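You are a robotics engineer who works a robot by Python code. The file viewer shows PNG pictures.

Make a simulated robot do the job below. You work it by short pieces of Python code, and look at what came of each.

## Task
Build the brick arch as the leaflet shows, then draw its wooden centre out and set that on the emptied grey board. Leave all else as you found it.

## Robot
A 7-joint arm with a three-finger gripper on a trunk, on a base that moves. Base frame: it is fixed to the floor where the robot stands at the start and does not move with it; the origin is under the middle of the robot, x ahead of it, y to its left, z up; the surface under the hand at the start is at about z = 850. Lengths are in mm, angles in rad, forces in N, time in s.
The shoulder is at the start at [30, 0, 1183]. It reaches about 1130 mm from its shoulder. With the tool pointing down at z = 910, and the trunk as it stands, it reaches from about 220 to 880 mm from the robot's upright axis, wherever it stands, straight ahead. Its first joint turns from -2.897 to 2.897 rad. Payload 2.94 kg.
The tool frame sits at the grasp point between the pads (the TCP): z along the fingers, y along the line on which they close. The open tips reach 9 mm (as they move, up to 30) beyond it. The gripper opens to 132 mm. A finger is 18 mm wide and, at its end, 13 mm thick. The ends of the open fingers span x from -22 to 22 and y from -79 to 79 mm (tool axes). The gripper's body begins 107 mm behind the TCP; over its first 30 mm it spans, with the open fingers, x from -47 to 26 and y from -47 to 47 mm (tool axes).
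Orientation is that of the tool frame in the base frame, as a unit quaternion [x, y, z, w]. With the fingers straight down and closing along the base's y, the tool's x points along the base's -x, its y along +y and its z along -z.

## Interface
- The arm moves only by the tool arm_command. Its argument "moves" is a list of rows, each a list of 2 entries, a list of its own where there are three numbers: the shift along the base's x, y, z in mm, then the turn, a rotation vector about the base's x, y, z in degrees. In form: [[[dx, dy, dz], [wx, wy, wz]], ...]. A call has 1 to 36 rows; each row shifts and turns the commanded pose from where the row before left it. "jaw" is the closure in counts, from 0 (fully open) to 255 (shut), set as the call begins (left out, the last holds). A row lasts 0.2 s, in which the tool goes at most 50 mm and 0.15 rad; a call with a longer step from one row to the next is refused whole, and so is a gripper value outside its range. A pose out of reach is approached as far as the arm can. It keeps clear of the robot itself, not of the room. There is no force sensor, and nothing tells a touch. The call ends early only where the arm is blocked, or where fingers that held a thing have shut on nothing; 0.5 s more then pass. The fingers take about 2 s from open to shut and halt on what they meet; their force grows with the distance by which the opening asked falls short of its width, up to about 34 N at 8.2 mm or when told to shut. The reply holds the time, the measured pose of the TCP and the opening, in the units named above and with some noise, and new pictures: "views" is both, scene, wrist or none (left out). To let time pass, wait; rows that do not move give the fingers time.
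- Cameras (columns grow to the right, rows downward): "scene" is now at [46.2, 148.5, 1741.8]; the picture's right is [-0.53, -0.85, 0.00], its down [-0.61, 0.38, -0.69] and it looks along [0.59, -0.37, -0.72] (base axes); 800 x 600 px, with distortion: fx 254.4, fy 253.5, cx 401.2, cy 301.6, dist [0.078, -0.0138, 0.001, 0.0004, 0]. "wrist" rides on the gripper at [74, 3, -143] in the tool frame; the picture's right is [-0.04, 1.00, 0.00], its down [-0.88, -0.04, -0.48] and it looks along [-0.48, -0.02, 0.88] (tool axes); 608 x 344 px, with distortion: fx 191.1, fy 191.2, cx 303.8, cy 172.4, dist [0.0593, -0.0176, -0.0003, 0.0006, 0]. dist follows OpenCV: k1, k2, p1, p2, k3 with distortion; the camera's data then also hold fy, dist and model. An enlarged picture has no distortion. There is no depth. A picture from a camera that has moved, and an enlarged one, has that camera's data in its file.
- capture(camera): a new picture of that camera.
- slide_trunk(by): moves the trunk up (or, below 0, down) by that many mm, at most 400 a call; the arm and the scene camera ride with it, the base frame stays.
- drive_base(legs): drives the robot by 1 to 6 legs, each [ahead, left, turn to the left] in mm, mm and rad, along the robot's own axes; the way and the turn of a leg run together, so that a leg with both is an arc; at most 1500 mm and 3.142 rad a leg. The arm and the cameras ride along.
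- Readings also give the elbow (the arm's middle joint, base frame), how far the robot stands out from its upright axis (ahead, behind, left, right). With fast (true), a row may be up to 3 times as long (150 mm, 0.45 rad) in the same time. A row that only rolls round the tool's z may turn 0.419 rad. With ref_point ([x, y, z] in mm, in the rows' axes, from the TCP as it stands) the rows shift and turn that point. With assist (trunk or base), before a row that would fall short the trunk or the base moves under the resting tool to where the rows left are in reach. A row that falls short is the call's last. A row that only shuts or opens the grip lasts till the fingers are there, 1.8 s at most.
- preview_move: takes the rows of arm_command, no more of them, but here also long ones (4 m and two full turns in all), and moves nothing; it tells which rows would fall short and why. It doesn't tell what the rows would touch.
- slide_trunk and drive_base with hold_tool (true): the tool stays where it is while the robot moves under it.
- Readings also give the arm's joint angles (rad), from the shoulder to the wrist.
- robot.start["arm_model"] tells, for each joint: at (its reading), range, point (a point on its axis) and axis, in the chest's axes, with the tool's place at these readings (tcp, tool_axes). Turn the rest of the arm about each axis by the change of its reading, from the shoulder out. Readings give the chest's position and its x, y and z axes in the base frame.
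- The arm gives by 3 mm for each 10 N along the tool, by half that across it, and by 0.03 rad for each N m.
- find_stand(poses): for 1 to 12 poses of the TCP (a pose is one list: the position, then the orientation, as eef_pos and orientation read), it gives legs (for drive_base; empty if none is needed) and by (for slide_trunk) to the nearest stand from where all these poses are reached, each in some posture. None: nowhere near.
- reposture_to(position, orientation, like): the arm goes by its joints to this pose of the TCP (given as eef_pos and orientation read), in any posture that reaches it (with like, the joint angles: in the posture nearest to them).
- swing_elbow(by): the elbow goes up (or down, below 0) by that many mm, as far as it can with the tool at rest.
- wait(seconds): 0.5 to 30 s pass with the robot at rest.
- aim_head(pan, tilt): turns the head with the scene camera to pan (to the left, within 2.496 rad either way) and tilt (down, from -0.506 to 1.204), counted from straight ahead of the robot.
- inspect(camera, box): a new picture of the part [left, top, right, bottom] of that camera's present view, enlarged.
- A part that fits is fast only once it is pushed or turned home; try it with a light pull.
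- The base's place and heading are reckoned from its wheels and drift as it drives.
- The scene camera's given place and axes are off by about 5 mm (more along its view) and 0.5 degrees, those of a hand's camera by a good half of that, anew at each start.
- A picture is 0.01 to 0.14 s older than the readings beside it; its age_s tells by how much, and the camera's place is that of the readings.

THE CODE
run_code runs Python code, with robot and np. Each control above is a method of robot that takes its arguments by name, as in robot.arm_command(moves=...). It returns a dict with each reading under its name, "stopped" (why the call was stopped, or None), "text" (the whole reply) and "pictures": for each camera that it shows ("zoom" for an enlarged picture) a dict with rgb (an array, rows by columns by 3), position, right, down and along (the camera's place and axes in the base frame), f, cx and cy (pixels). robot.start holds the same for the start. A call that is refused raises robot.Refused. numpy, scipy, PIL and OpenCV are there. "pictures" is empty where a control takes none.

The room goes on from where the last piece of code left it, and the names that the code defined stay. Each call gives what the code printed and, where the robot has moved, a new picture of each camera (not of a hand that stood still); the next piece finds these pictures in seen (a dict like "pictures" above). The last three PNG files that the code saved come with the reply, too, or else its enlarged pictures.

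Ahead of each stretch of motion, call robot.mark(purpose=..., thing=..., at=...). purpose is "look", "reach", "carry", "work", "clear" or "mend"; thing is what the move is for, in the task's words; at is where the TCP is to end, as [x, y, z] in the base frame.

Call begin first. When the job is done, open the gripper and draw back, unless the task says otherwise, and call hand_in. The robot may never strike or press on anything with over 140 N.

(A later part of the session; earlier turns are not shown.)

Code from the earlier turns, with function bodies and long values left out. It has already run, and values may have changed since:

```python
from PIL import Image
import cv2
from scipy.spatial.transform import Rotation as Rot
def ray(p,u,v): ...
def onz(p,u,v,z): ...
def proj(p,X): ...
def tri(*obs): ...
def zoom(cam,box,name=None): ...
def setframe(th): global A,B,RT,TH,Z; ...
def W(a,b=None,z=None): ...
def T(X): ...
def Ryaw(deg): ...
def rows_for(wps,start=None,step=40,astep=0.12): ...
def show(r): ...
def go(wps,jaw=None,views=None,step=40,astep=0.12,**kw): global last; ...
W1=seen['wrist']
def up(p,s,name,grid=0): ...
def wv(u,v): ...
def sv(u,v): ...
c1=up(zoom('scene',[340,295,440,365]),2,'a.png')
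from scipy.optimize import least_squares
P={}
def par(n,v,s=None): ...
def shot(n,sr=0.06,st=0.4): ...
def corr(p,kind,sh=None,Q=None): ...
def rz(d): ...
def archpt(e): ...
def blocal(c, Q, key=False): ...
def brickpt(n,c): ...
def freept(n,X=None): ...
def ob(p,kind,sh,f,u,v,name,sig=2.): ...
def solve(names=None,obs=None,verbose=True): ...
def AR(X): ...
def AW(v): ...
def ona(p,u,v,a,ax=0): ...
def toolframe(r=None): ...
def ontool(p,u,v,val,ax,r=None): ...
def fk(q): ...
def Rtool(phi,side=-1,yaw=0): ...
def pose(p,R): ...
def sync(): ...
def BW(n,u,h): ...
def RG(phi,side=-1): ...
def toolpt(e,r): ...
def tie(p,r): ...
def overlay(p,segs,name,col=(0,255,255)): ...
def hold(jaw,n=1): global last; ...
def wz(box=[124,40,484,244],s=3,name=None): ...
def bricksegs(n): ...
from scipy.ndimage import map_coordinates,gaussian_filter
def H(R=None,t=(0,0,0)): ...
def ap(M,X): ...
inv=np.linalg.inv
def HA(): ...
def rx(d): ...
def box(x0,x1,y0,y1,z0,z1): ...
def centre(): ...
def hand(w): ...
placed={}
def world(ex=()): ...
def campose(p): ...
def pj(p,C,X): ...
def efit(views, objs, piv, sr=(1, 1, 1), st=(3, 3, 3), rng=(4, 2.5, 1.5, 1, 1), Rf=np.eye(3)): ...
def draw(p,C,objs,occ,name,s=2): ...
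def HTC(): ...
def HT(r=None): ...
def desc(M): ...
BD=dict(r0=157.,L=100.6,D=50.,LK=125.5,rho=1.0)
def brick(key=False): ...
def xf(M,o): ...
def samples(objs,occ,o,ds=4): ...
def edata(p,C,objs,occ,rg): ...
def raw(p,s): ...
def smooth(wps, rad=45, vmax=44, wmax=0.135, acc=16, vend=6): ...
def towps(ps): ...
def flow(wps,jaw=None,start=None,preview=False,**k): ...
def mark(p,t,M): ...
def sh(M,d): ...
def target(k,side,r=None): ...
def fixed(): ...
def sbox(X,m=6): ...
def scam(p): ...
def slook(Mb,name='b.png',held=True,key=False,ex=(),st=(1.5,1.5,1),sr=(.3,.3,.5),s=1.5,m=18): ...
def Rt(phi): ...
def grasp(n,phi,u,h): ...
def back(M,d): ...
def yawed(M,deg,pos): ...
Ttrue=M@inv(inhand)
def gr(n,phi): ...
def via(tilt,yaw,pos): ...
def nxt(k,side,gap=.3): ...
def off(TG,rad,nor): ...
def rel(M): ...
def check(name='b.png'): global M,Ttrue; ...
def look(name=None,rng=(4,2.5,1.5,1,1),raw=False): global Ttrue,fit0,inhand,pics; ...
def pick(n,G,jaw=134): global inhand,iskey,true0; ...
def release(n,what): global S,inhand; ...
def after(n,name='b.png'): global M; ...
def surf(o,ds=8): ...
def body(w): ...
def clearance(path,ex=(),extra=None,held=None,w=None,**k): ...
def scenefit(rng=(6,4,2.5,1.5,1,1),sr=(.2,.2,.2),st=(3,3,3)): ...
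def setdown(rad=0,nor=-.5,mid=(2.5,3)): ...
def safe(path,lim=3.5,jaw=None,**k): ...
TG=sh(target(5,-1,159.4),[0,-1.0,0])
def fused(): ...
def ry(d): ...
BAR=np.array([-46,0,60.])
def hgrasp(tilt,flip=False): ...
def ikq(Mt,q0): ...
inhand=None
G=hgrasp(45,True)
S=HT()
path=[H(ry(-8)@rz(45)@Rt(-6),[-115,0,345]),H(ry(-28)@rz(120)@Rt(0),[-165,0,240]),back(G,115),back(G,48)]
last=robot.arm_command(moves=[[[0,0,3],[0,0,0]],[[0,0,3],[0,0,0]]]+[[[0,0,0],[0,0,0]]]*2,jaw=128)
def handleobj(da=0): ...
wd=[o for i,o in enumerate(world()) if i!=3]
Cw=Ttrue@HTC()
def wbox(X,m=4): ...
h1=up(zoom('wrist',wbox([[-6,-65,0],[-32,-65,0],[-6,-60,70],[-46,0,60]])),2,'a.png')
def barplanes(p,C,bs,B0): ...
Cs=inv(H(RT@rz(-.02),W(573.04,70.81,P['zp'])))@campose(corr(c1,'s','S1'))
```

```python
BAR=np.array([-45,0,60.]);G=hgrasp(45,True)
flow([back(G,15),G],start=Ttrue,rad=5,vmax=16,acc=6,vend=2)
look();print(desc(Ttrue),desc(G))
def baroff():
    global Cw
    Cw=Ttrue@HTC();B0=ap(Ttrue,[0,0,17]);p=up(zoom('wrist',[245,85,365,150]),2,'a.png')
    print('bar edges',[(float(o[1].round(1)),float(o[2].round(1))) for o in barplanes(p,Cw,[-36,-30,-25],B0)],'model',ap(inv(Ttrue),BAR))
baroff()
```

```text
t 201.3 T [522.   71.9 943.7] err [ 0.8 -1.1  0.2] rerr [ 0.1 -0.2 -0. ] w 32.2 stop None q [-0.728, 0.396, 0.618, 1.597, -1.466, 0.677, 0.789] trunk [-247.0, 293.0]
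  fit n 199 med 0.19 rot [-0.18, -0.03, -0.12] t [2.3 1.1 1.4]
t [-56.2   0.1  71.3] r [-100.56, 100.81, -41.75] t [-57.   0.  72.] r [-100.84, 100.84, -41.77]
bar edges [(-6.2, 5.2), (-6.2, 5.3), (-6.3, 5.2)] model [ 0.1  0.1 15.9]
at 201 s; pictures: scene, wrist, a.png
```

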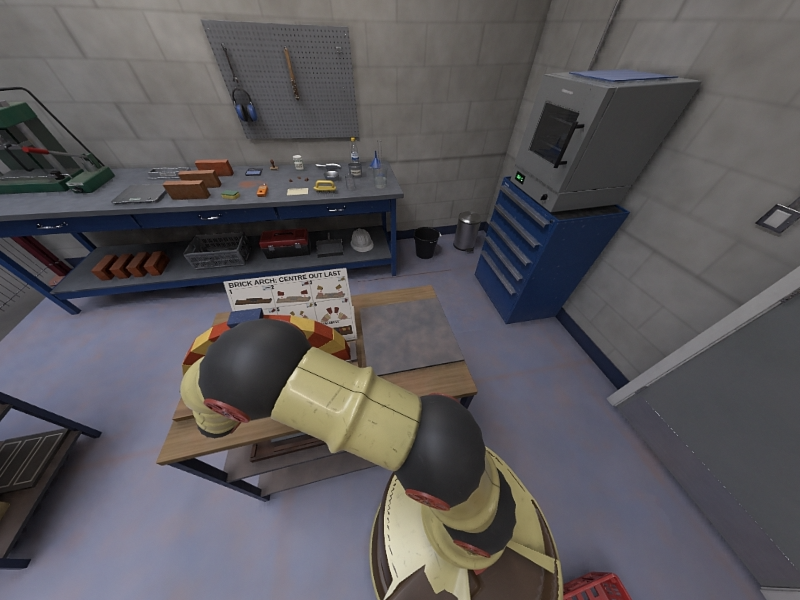

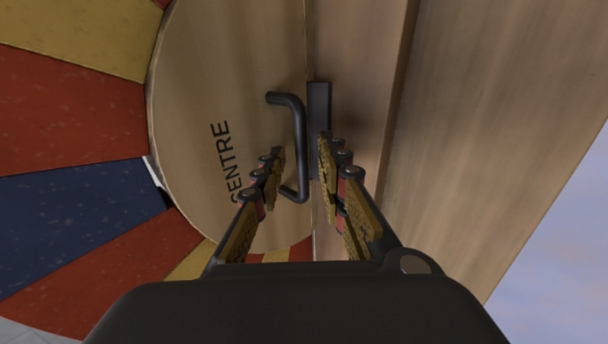

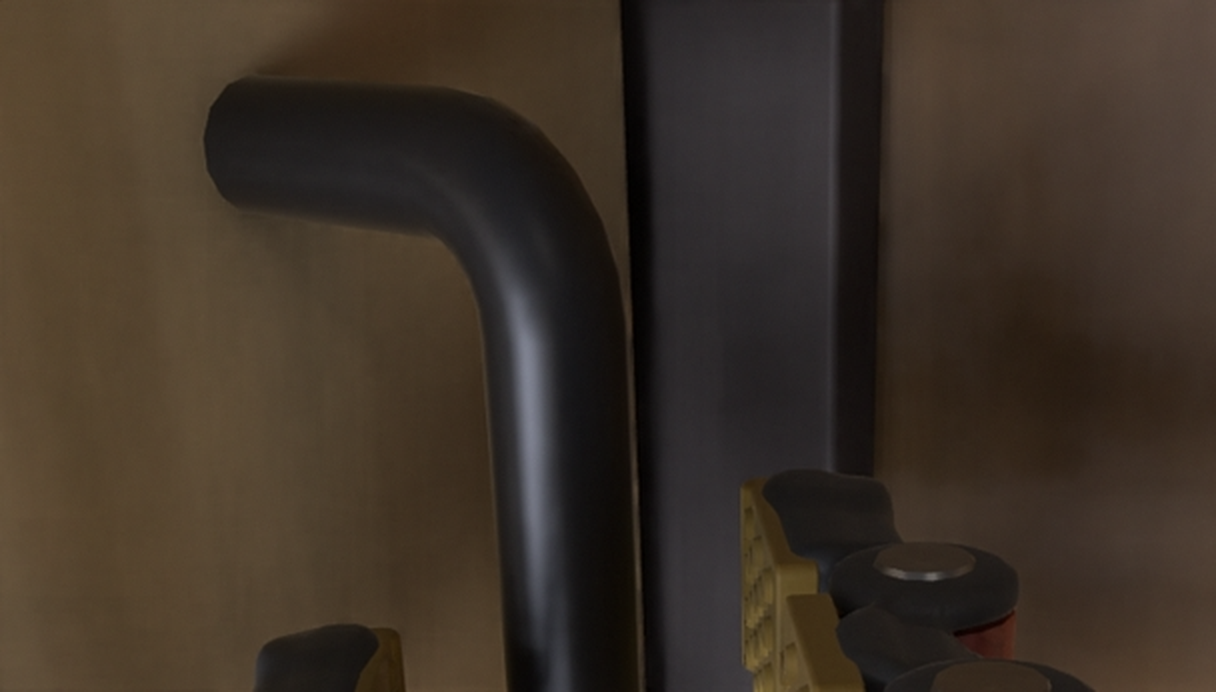

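```python
def kshot(): return zoom('scene',[215,285,315,335])
K0=kshot();Image.fromarray(K0['rgb']).save('c.png')
Cs0=scam(K0)
kpt=ap(placed['K'],blocal('bbw',BD,True));kuv=pj(K0,Cs0,[kpt,ap(placed['K'],blocal('btw',BD,True)),ap(placed['R3'],blocal('btw',BD)),[198,-16,138],[198,118,138]])[0];print(kuv)
def kmove():
    K1=kshot();out=[]
    for u,v in kuv.astype(int):
        t=K0['rgb'][max(v-25,0):v+18,max(u-25,0):u+25];v0,u0=max(v-90,0),max(u-90,0);s=K1['rgb'][v0:v+90,u0:u+90];m=cv2.matchTemplate(s,t,cv2.TM_CCOEFF_NORMED);_,mx,_,l=cv2.minMaxLoc(m)
        out.append((int(l[0]+u0-max(u-25,0)),int(l[1]+v0-max(v-25,0)),round(mx,2)))
    print('px shifts key,key,R3,leaf,leaf',out,'px/mm a',(pj(K0,Cs0,[kpt-[1,0,0]])[0]-kuv[0]).round(1));return K1
_centre=centre;CM=np.eye(4)
def centre(): return xf(CM,_centre())
_fixed2=fixed
def fixed():
    f=_fixed2();f[3]=xf(CM,f[3]);f[4]=xf(CM,f[4]);return f
def clook(name='a.png'):
    global Ttrue,CM,pics
    pics=[zoom('wrist',[0,0,560,300]),zoom('wrist',[100,0,400,170]),zoom('wrist',[100,110,400,280])]
    Tm=sh(HT(),-np.array([2.3,1.1,1.4]));oc=[xf(Tm,o) for o in hand(last['width'])]
    CM=H(None,[ap(Tm,[0,0,16])[0]-BAR[0],0,0])
    wd=world();ic=len(fixed());c=wd.pop(ic)
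    d=efit([(p,Tm@HTC(),oc+[c]) for p in pics],wd,Tm[:3,3],sr=(.2,.2,.2),st=(1.5,1.5,1.5),rng=(3,2,1,1));Ttrue=inv(d)@Tm
    c['E']=c['E']+[(ap(CM,[-6.3,s*58,11.3]),ap(CM,[-6.3,0,11.3])) for s in(1,-1)]
    d=efit([(p,Ttrue@HTC(),oc+wd) for p in pics],[c],ap(CM,BAR),sr=(.1,1,.5),st=(1,1,1),rng=(3,2,1,1));CM=d@CM
    print('tool',Ttrue[:3,3],'centre',desc(CM))
    draw(pics[0],Ttrue@HTC(),world(),oc,name)
hold(255);clook();kmove()
mark('work','wooden centre',sh(HT(),[-94,0,0]))
flow([sh(HT(),[-7,0,0])],vmax=2,acc=1,vend=1)
clook();kmove()
```

```text
[[360.8 281. ]
 [117.7 314. ]
 [599.4 346.5]
 [477.2 281.3]
 [159.2 324.8]]
t 202.4 T [521.6  72.9 943.8] err [ 0.4 -0.1  0.3] rerr [-0.2 -0.1  0. ] w 11.4 stop None q [-0.73, 0.398, 0.614, 1.597, -1.463, 0.679, 0.78] trunk [-247.0, 293.0]
  fit n 255 med 0.21 rot [-0.07, 0.14, -0.17] t [ 0.5  1.1 -1.5]
  fit n 64 med 0.24 rot [-0.0, -0.49, 0.08] t [-0.1  0.   0.5]
tool [-57.1   0.1  73. ] centre t [0.2 0.1 0.9] r [-0.0, -0.49, 0.08]
px shifts key,key,R3,leaf,leaf [(0, 0, 0.99), (0, 0, 0.99), (0, 0, 0.98), (0, 0, 0.97), (0, 0, 0.98)] px/mm a [[-0.4  2. ]]
t 203.7 T [521.3  72.9 943.7] err [ 6.7 -0.1 -0.1] rerr [ 0.  -0.3  0.1] w 11.4 stop None q [-0.738, 0.408, 0.592, 1.618, -1.48, 0.689, 0.805] trunk [-247.0, 293.0]
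  fit n 258 med 0.2 rot [-0.07, 0.15, -0.16] t [ 0.6  1.1 -1.8]
  fit n 61 med 0.22 rot [-0.0, -0.36, 0.07] t [0.  0.2 0.9]
tool [-57.4   0.1  73.1] centre t [-0.1  0.2  1.2] r [-0.0, -0.36, 0.07]
px shifts key,key,R3,leaf,leaf [(-5, 6, 0.96), (-5, 5, 0.94), (-3, 3, 0.94), (-4, 2, 0.95), (-4, 6, 0.99)] px/mm a [[-0.4  2. ]]
at 204 s; pictures: scene, wrist, c.png, a.png
```

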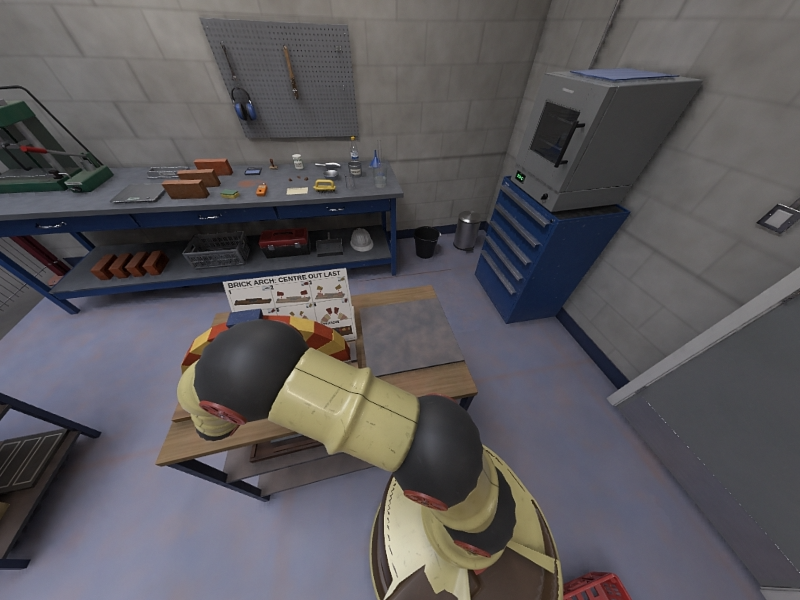

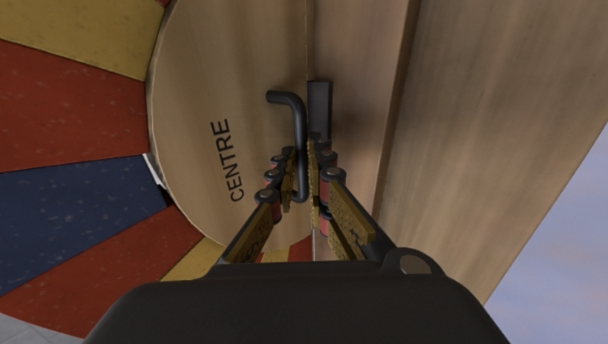

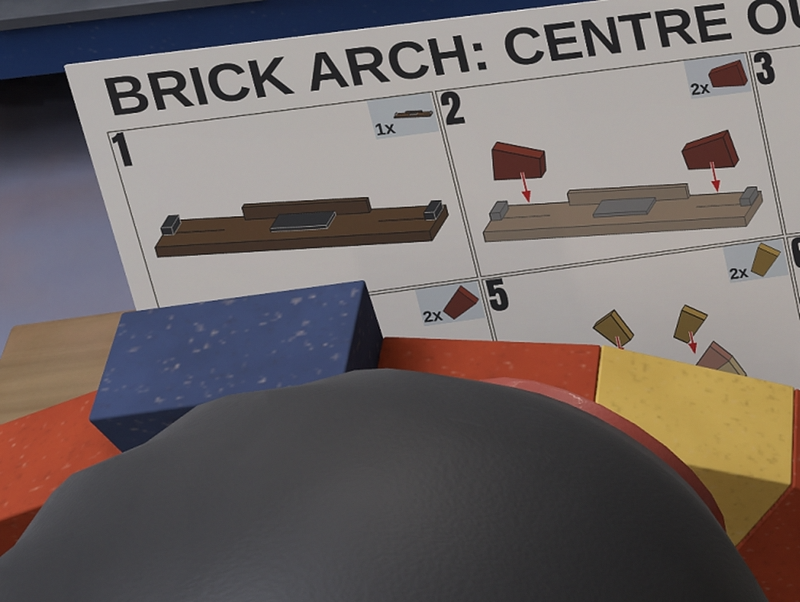

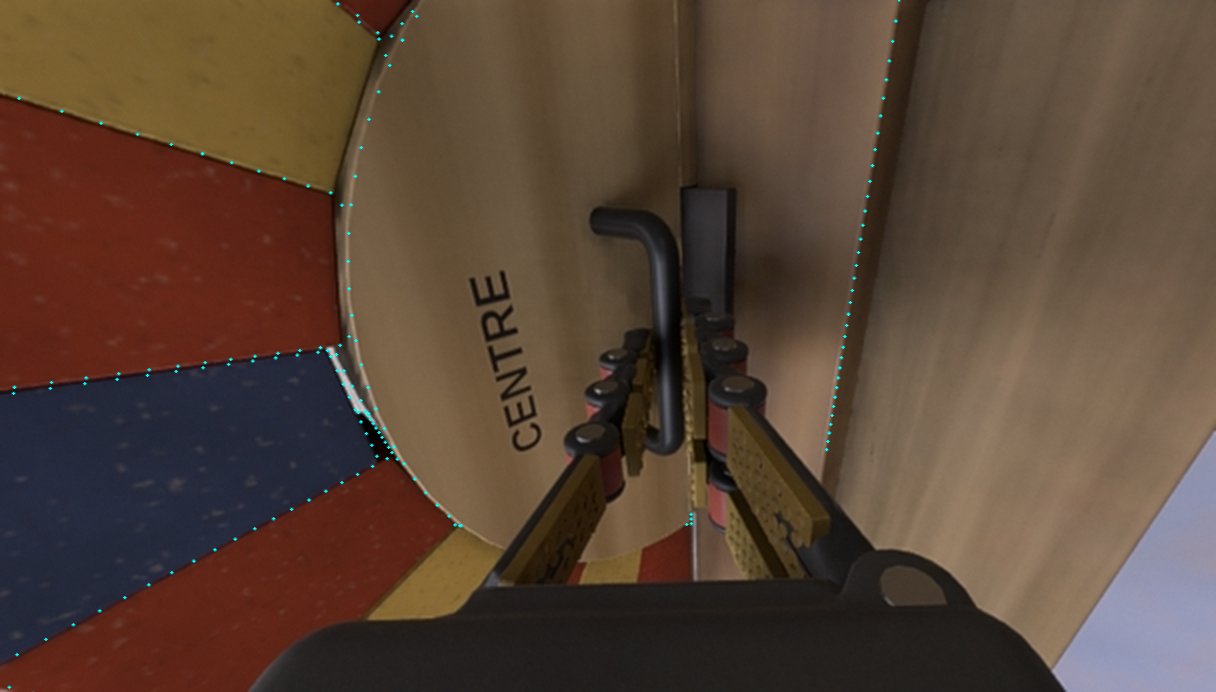

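```python
kp=np.array([[362,281],[121,313],[598,346],[793,390],[432,92],[108,133],[445,229],[160,255],[482,277],[757,215]],np.float32)
def kmove():
    K1=kshot();g0,g1=[cv2.cvtColor(k['rgb'],cv2.COLOR_RGB2GRAY) for k in(K0,K1)]
    q,st,_=cv2.calcOpticalFlowPyrLK(g0,g1,kp,None,winSize=(21,21),maxLevel=2);d=q-kp
    print('keyR,keyL,R3top,R3low rel. leaflet px',(d[:4]-np.median(d[4:],0)).round(1).tolist().__repr__().replace('000000','')[:0],np.round(d[:4]-np.median(d[4:],0),1).ravel(),'leaflet',np.median(d[4:],0));return K1
kmove()
def step(d,n):
    global last
    last=robot.arm_command(moves=[[list(map(float,HA()[:3,:3]@np.array(d,float)/n)),[0,0,0]]]*n);sync();tot[:]+=d
    print('cmd',tot,'moved',HT()[:3,3]-T0,'w',last['width'],last['stopped'])
tot=np.array([-7.,0,0]);T0=HT()[:3,3]+[.3,0,.1]
step([-3,0,3.5],3);clook();kmove()
```

```text
keyR,keyL,R3top,R3low rel. leaflet px  [-0.5  3.2 -2.   3.8  0.9  1.2  1.8  1.9] leaflet [-4.1  2.4]
cmd [-10.    0.    3.5] moved [-5.6 -0.1  1.4] w 11.4 None
  fit n 290 med 0.25 rot [-0.07, 0.06, -0.16] t [ 0.9  1.4 -0.8]
  fit n 68 med 0.25 rot [-0.01, -0.39, 0.3] t [-0.2 -0.3  1. ]
tool [-63.1  -0.3  73.6] centre t [-5.6 -0.1  1.3] r [-0.01, -0.39, 0.3]
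keyR,keyL,R3top,R3low rel. leaflet px  [ 0.4  4.4 -0.9  5.1  1.2  1.9  1.9  2.1] leaflet [-0.3 -0.3]
at 205 s; pictures: scene, wrist, a.png
```

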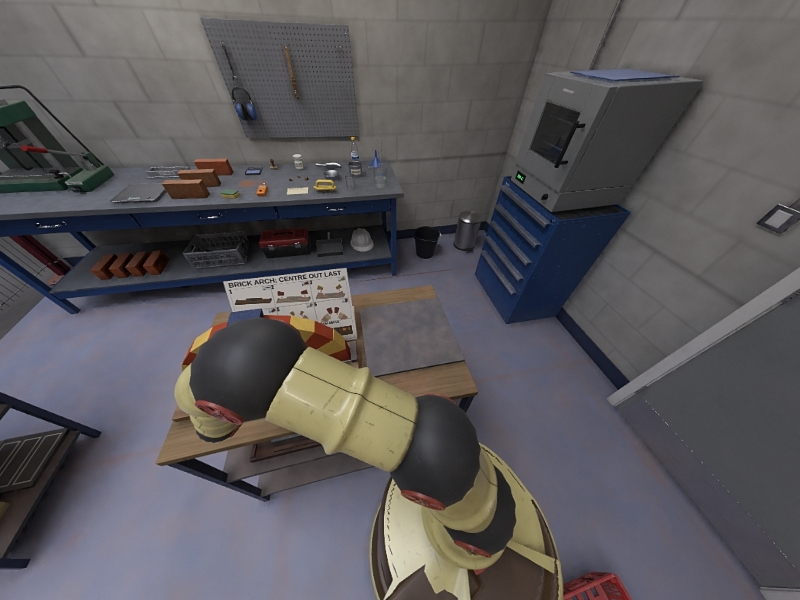

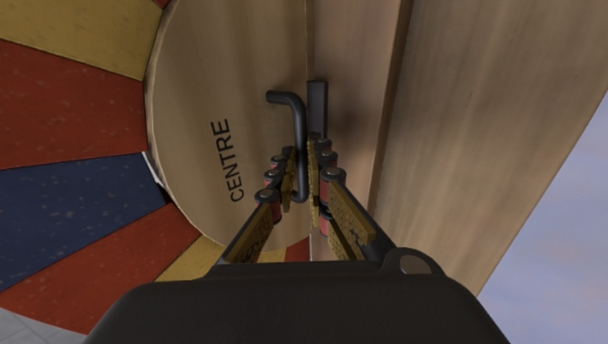

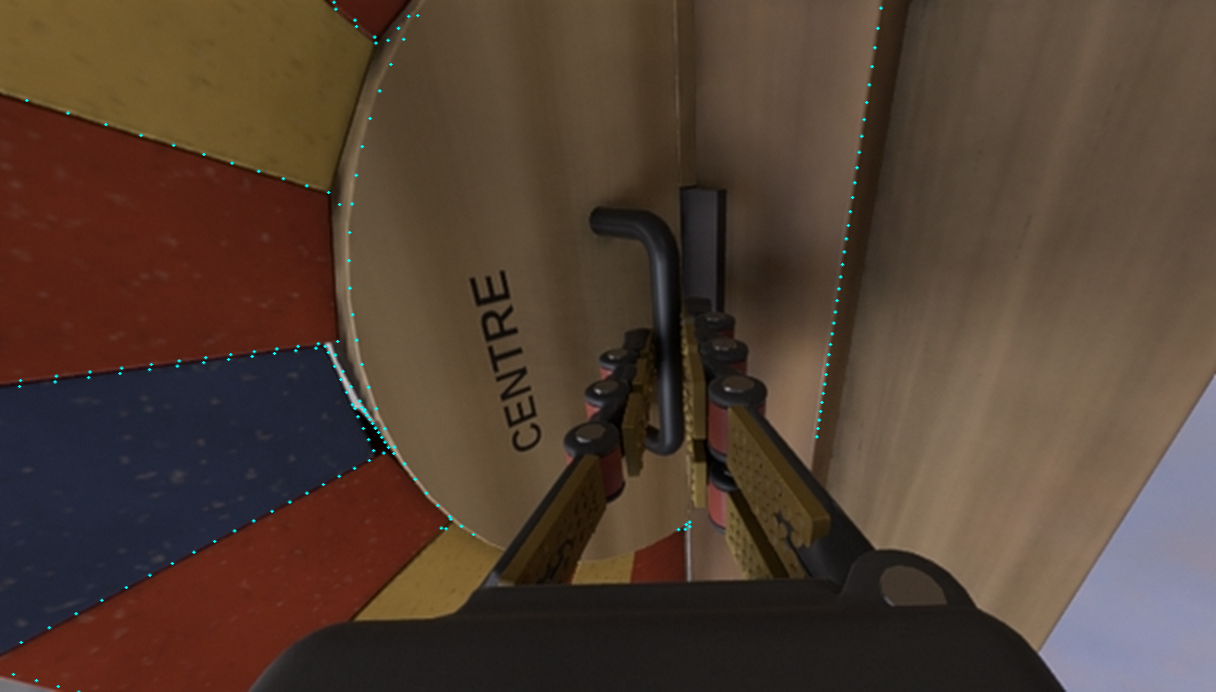

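```python
print('px/mm down',(pj(K0,Cs0,[kpt-[0,0,1]])[0]-kuv[0]).round(1))
step([-8,0,0],4);clook();kmove()
```

```text
px/mm down [[1.  1.9]]
cmd [-18.    0.    3.5] moved [-14.5  -0.3   0.7] w 11.4 None
  fit n 256 med 0.24 rot [-0.12, -0.3, -0.1] t [-0.4  1.  -2.1]
  fit n 71 med 0.21 rot [-0.01, -0.69, 0.18] t [ 0.2 -0.5  1. ]
tool [-70.6  -0.1  74.2] centre t [-13.7  -0.4   1.6] r [-0.01, -0.69, 0.18]
keyR,keyL,R3top,R3low rel. leaflet px  [ 0.5  8.8 -0.8  8.8  1.4  2.4  2.   2.3] leaflet [-0.4  0.1]
at 206 s; pictures: scene, wrist, a.png
```

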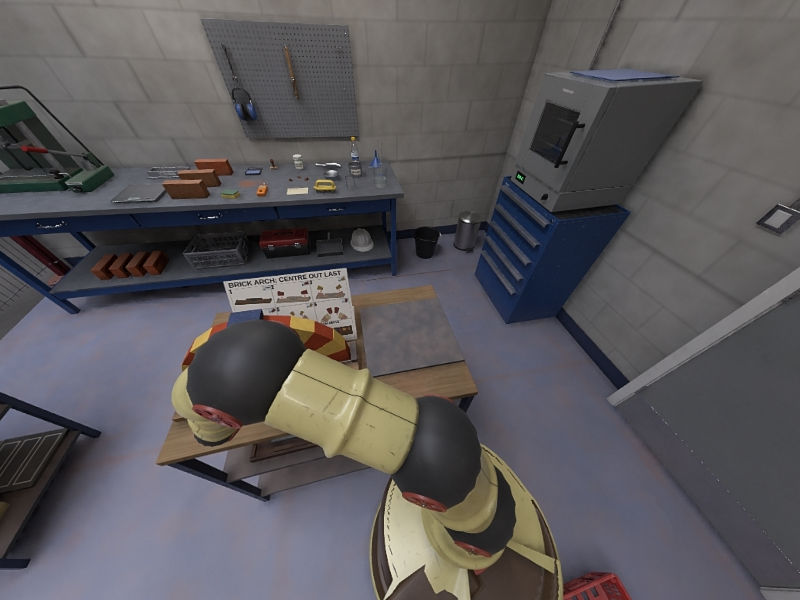

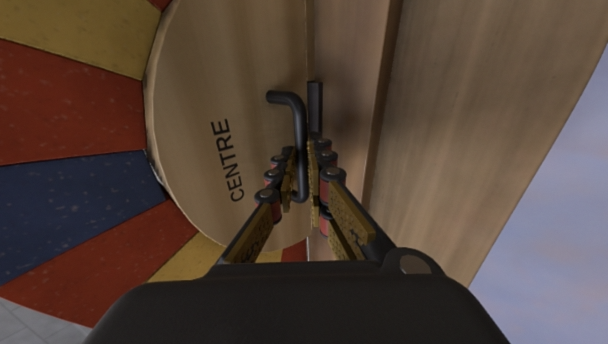

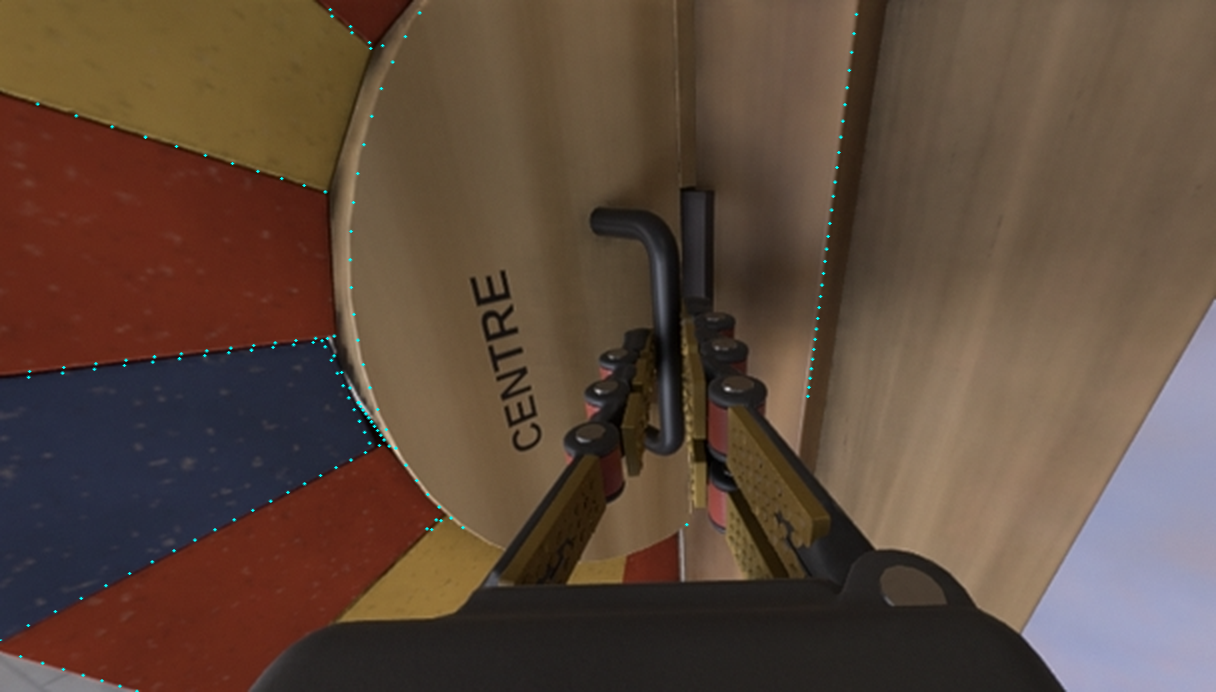

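```python
K1=kshot()
Image.fromarray(np.concatenate([K0['rgb'][250:560],K1['rgb'][250:560]],0)).resize((1400,1085),Image.LANCZOS).save('a.png')
h2=up(zoom('wrist',[60,0,330,270]),2,'b.png')
for X in(kpt,ap(placed['K'],blocal('btw',BD,True))): print([(pj(K0,Cs0,[X+d])[0]-pj(K0,Cs0,[X])[0]).round(2).tolist() for d in([-1,0,0],[0,1,0],[0,0,-1])])
```

```text
[[[-0.44, 2.02]], [[-2.95, 0.4]], [[1.05, 1.87]]]
[[[-0.66, 2.09]], [[-3.05, 0.41]], [[1.3, 1.87]]]
at 206 s; pictures: a.png, b.png
```

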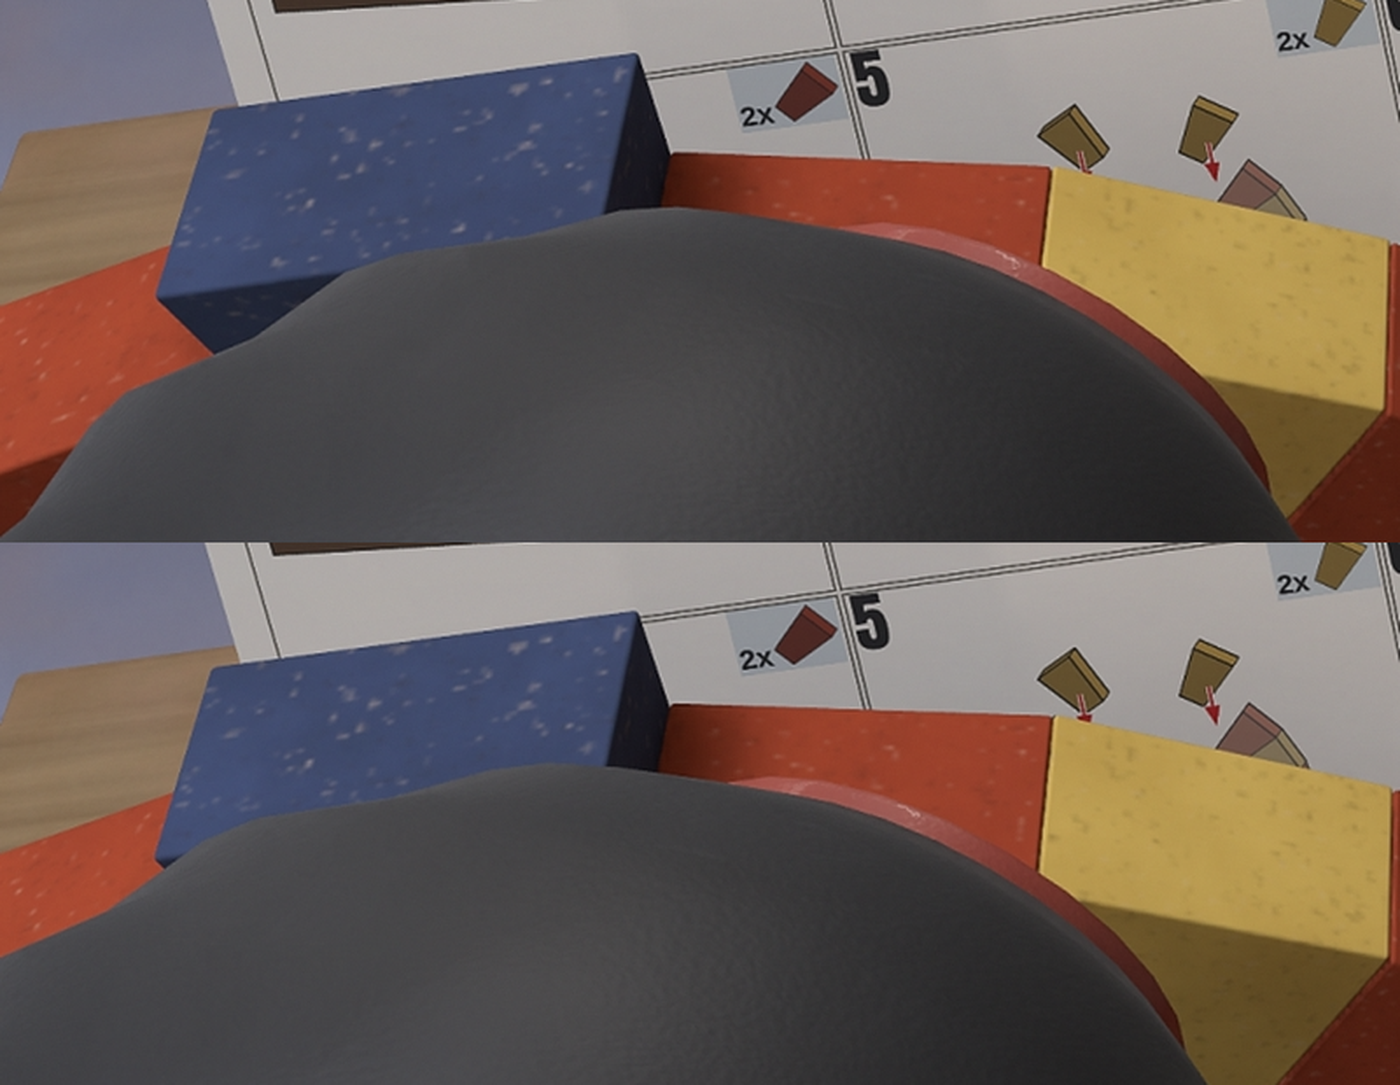

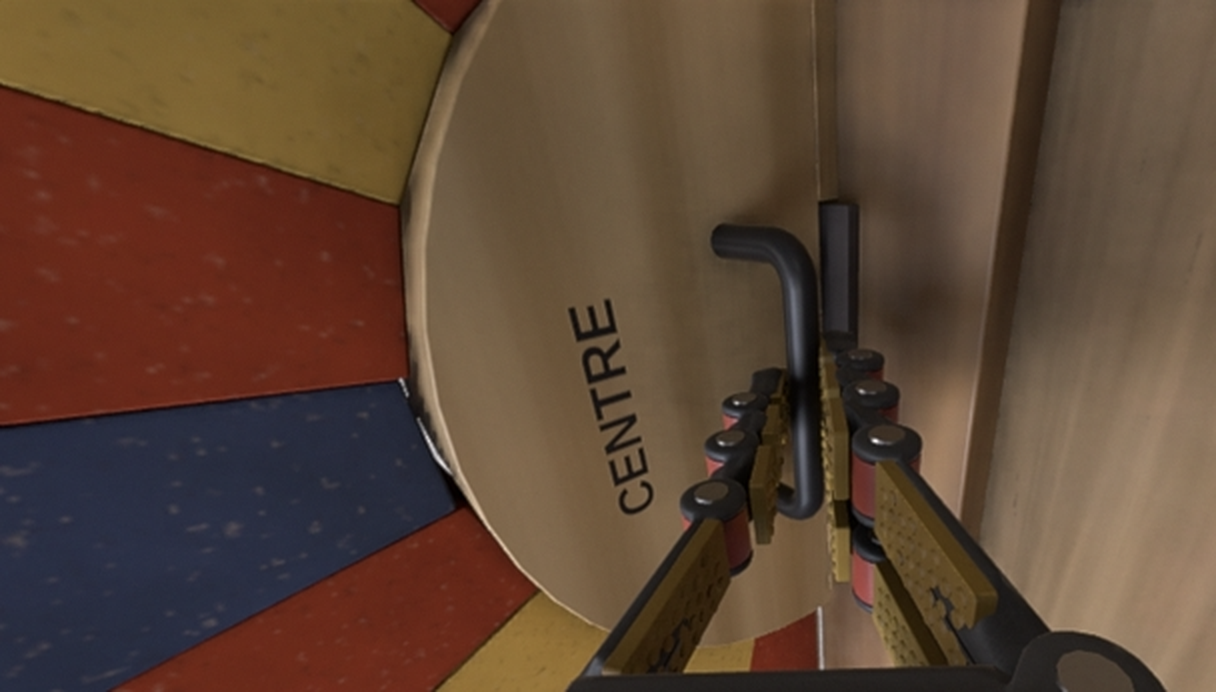

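```python
kp[3]=[386,338]
kmove()
step([-12,0,-.3],5);clook();kmove()
```

```text
keyR,keyL,R3top,R3low rel. leaflet px  [ 0.5  8.7 -0.8  8.8  1.4  2.4 -0.4  4.9] leaflet [-0.4  0.1]
cmd [-30.    0.    3.2] moved [-28.6  -1.7   2.1] w 11.4 None
  fit n 306 med 0.3 rot [-0.3, -0.22, -0.04] t [-1.2 -0.5 -0.3]
  fit n 73 med 0.21 rot [-0.01, -0.71, 0.16] t [ 0.5 -0.5  0.7]
tool [-84.    0.   73.8] centre t [-27.6  -0.4   1.3] r [-0.01, -0.71, 0.16]
keyR,keyL,R3top,R3low rel. leaflet px  [ 1.1 10.1  0.1 10.4  1.4  2.3 -0.1  4.7] leaflet [ 0.4 -0.3]
at 207 s; pictures: scene, wrist, a.png
```

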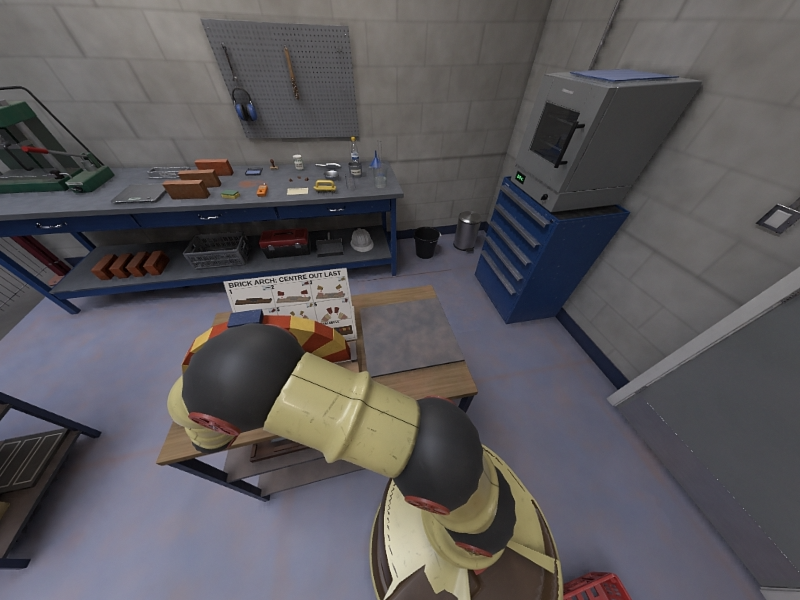

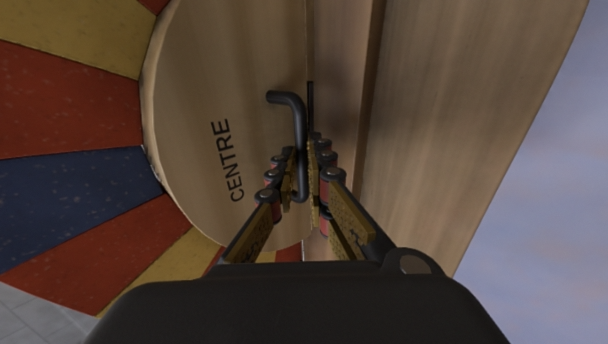

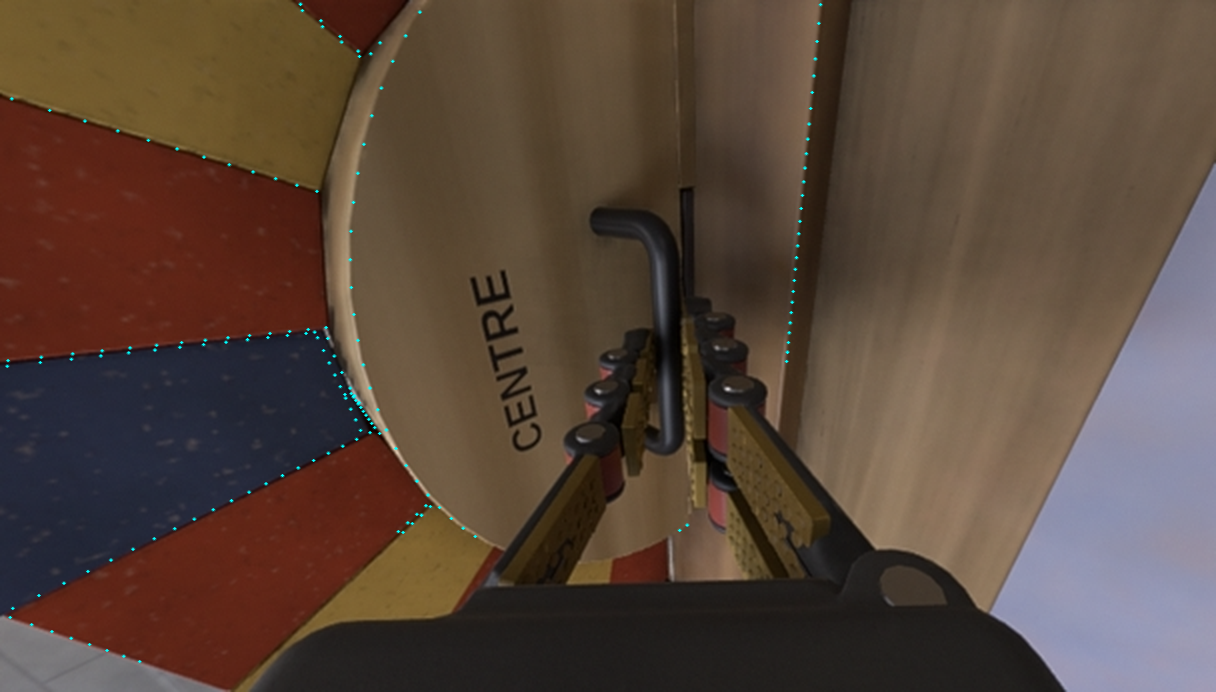

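```python
placed['K']=sh(placed['K'],[-1,0,-4])
def kd():
    K1=kshot();g0,g1=[cv2.cvtColor(k['rgb'],cv2.COLOR_RGB2GRAY) for k in(K0,K1)]
    d=cv2.calcOpticalFlowPyrLK(g0,g1,kp,None,winSize=(21,21),maxLevel=2)[0]-kp;return d[:4]-np.median(d[4:],0)
d0=kd()
step([-20,0,-1.2],6);d1=kd();print((d1-d0).ravel())
if np.abs(d1-d0).max()<5:
    step([-45,0,-.7],10);print((kd()-d0).ravel())
clook()
z=up(zoom('scene',[165,290,385,430]),1.5,'b.png')
```

```text
cmd [-50.   0.   2.] moved [-47.9  -0.1   0.9] w 11.4 None
[ 0.6  1.   0.7  1.4 -0.1 -0.3  0.2 -0.6]
cmd [-95.    0.    1.3] moved [-93.2   0.3   0.9] w 11.4 None
[ 0.5  1.6  1.   2.1 -0.1 -0.1  0.2 -0.2]
  fit n 343 med 0.4 rot [-0.5, -0.02, 0.09] t [-1.6 -0.9 -0.9]
  fit n 98 med 0.14 rot [0.01, -0.55, 0.26] t [-0.2  1.1  0.3]
tool [-148.2    2.3   73.2] centre t [-93.    1.3   0.7] r [0.01, -0.55, 0.26]
at 211 s; pictures: scene, wrist, a.png, b.png
```

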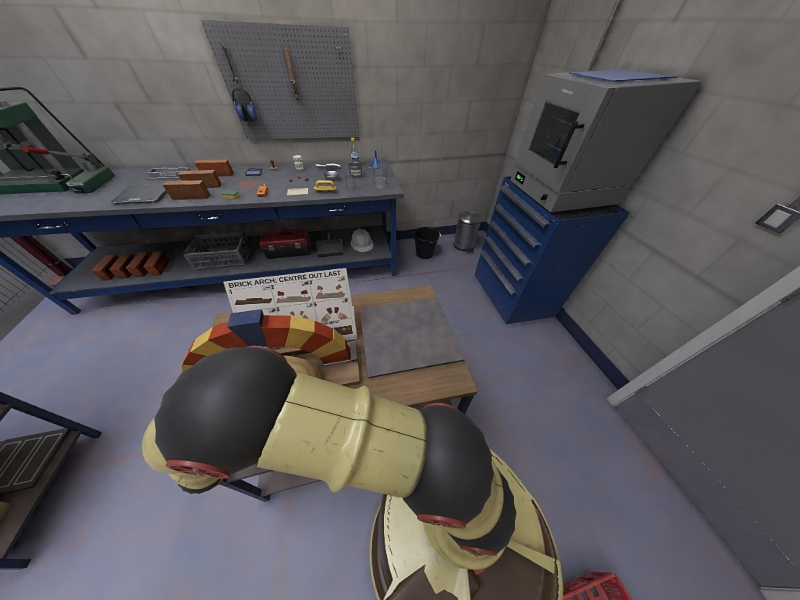

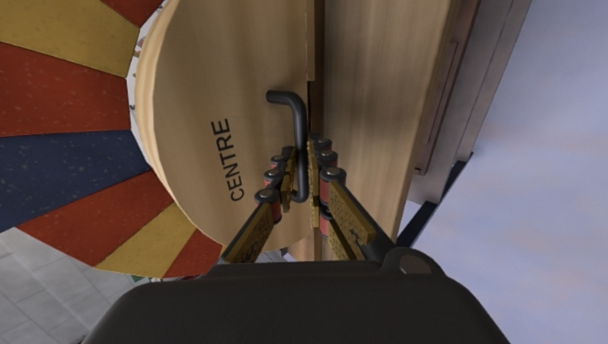

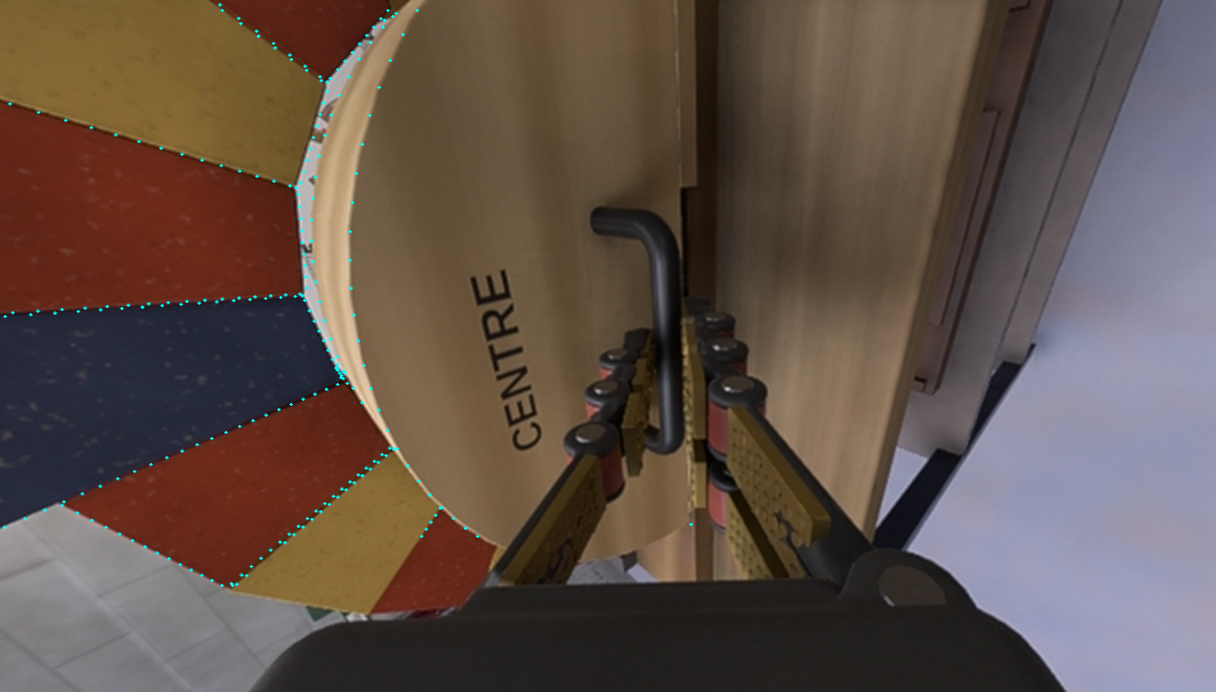

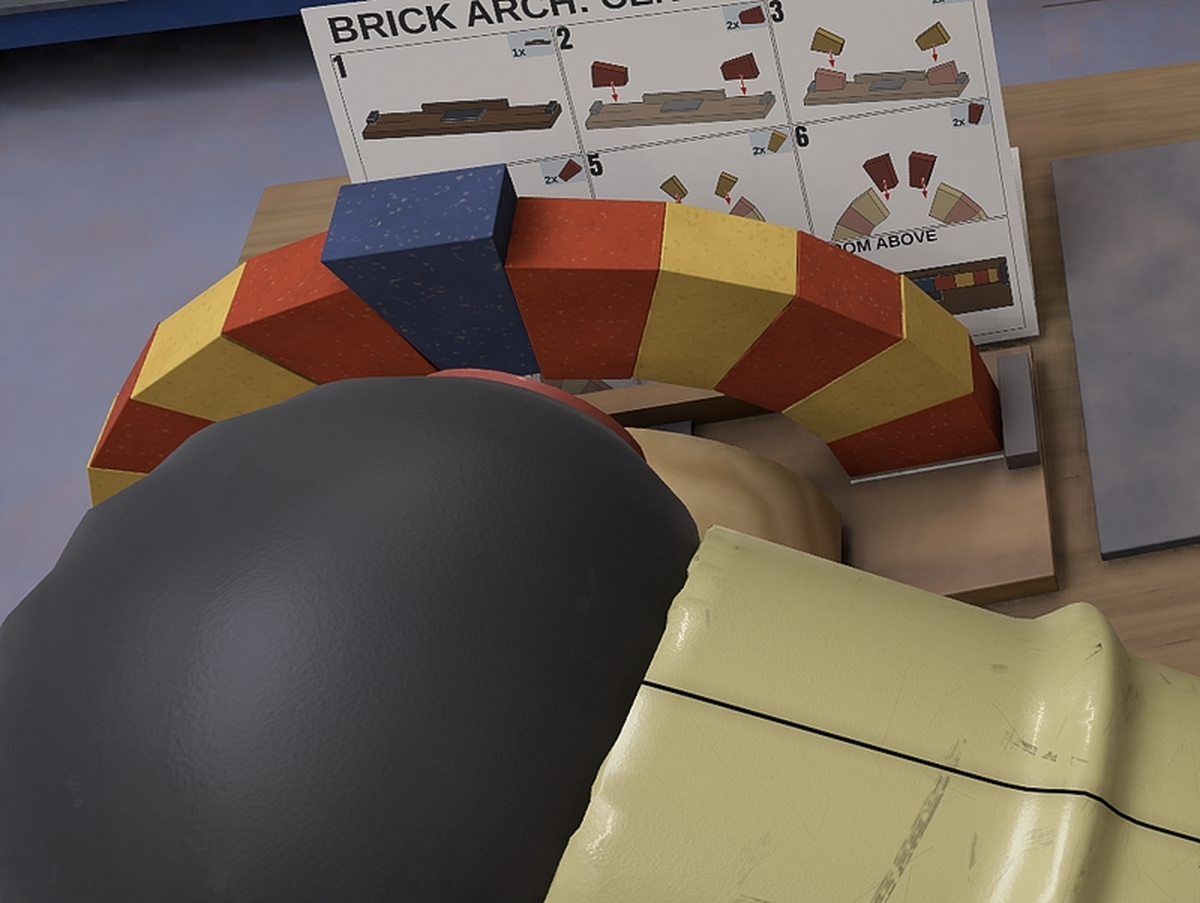

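```python
step([-4,0,-.7],2);hold(193)
clook();CM=H(None,[CM[0,3],CM[1,3],0]);amid=28+CM[0,3];print('mid',amid)
S=HT();GC=H(rz(180)@Rt(0),[amid-1,CM[1,3],134]);bias=np.array([1.5,1,1.])
mark('reach','wooden centre',GC)
path=[H(ry(-22)@rz(180)@Rt(0),[-175,1,185]),H(ry(-5)@rz(180)@Rt(0),[-115,1,208]),sh(GC,bias+[-2,0,68])]
assert clearance(path,S0=back(S,45),w=80,rad=[40,30],vmax=20,wmax=.062)>6
flow([back(S,45)])
flow(path,jaw=101,rad=[40,30],vmax=35,acc=10,vend=3)
look();print(desc(Ttrue),desc(GC))
def cfit(name='a.png'):
    global CM,Ttrue
    ps=[zoom('wrist',[0,0,560,300]),zoom('wrist',[150,0,450,170]),zoom('wrist',[150,110,450,280])]
    oc=[xf(Ttrue,o) for o in hand(last['width'])];wd=world();c=wd.pop(len(fixed()))
    d=efit([(p,Ttrue@HTC(),oc+[c]) for p in ps],wd,Ttrue[:3,3],sr=(.2,.2,.2),st=(2,2,2));Ttrue=inv(d)@Ttrue
    d=efit([(p,Ttrue@HTC(),oc+wd) for p in ps],[c],ap(CM,[28,0,100]),sr=(.1,.1,.7),st=(2,1,.5));CM=d@CM
    print('tool',desc(Ttrue),'centre',desc(CM),'centre mid in tool',ap(inv(Ttrue)@CM,[28,0,134]));draw(ps[0],Ttrue@HTC(),world(),oc,name)
cfit()
```

```text
cmd [-99.    0.    0.6] moved [-97.3   0.3   0.9] w 11.4 None
t 213.0 T [422.4  73.9 944.6] err [-2.   0.1 -0.1] rerr [ 0.4  0.3 -0.1] w 32.1 stop None q [-0.899, 0.37, 0.565, 1.751, -1.415, 0.745, 0.92] trunk [-247.0, 293.0]
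  fit n 354 med 0.46 rot [-0.62, -0.05, 0.06] t [-1.5 -0.9 -0.5]
  fit n 100 med 0.2 rot [0.01, -0.56, 0.21] t [0.2 1.2 0.3]
tool [-154.2    2.5   72.8] centre t [-98.7   1.4   0.7] r [0.01, -0.56, 0.21]
mid -70.65548175017376
clear  f1/centre:13,10,7,4,7,8,14,15,17,17,21,21,18 f1/K:12
Traceback (most recent call last):
  File "code69", line 7, in <module>
    assert clearance(path,S0=back(S,45),w=80,rad=[40,30],vmax=20,wmax=.062)>6
           ^^^^^^^^^^^^^^^^^^^^^^^^^^^^^^^^^^^^^^^^^^^^^^^^^^^^^^^^^^^^^^^^^^
AssertionError
at 213 s; pictures: scene, wrist, a.png
```

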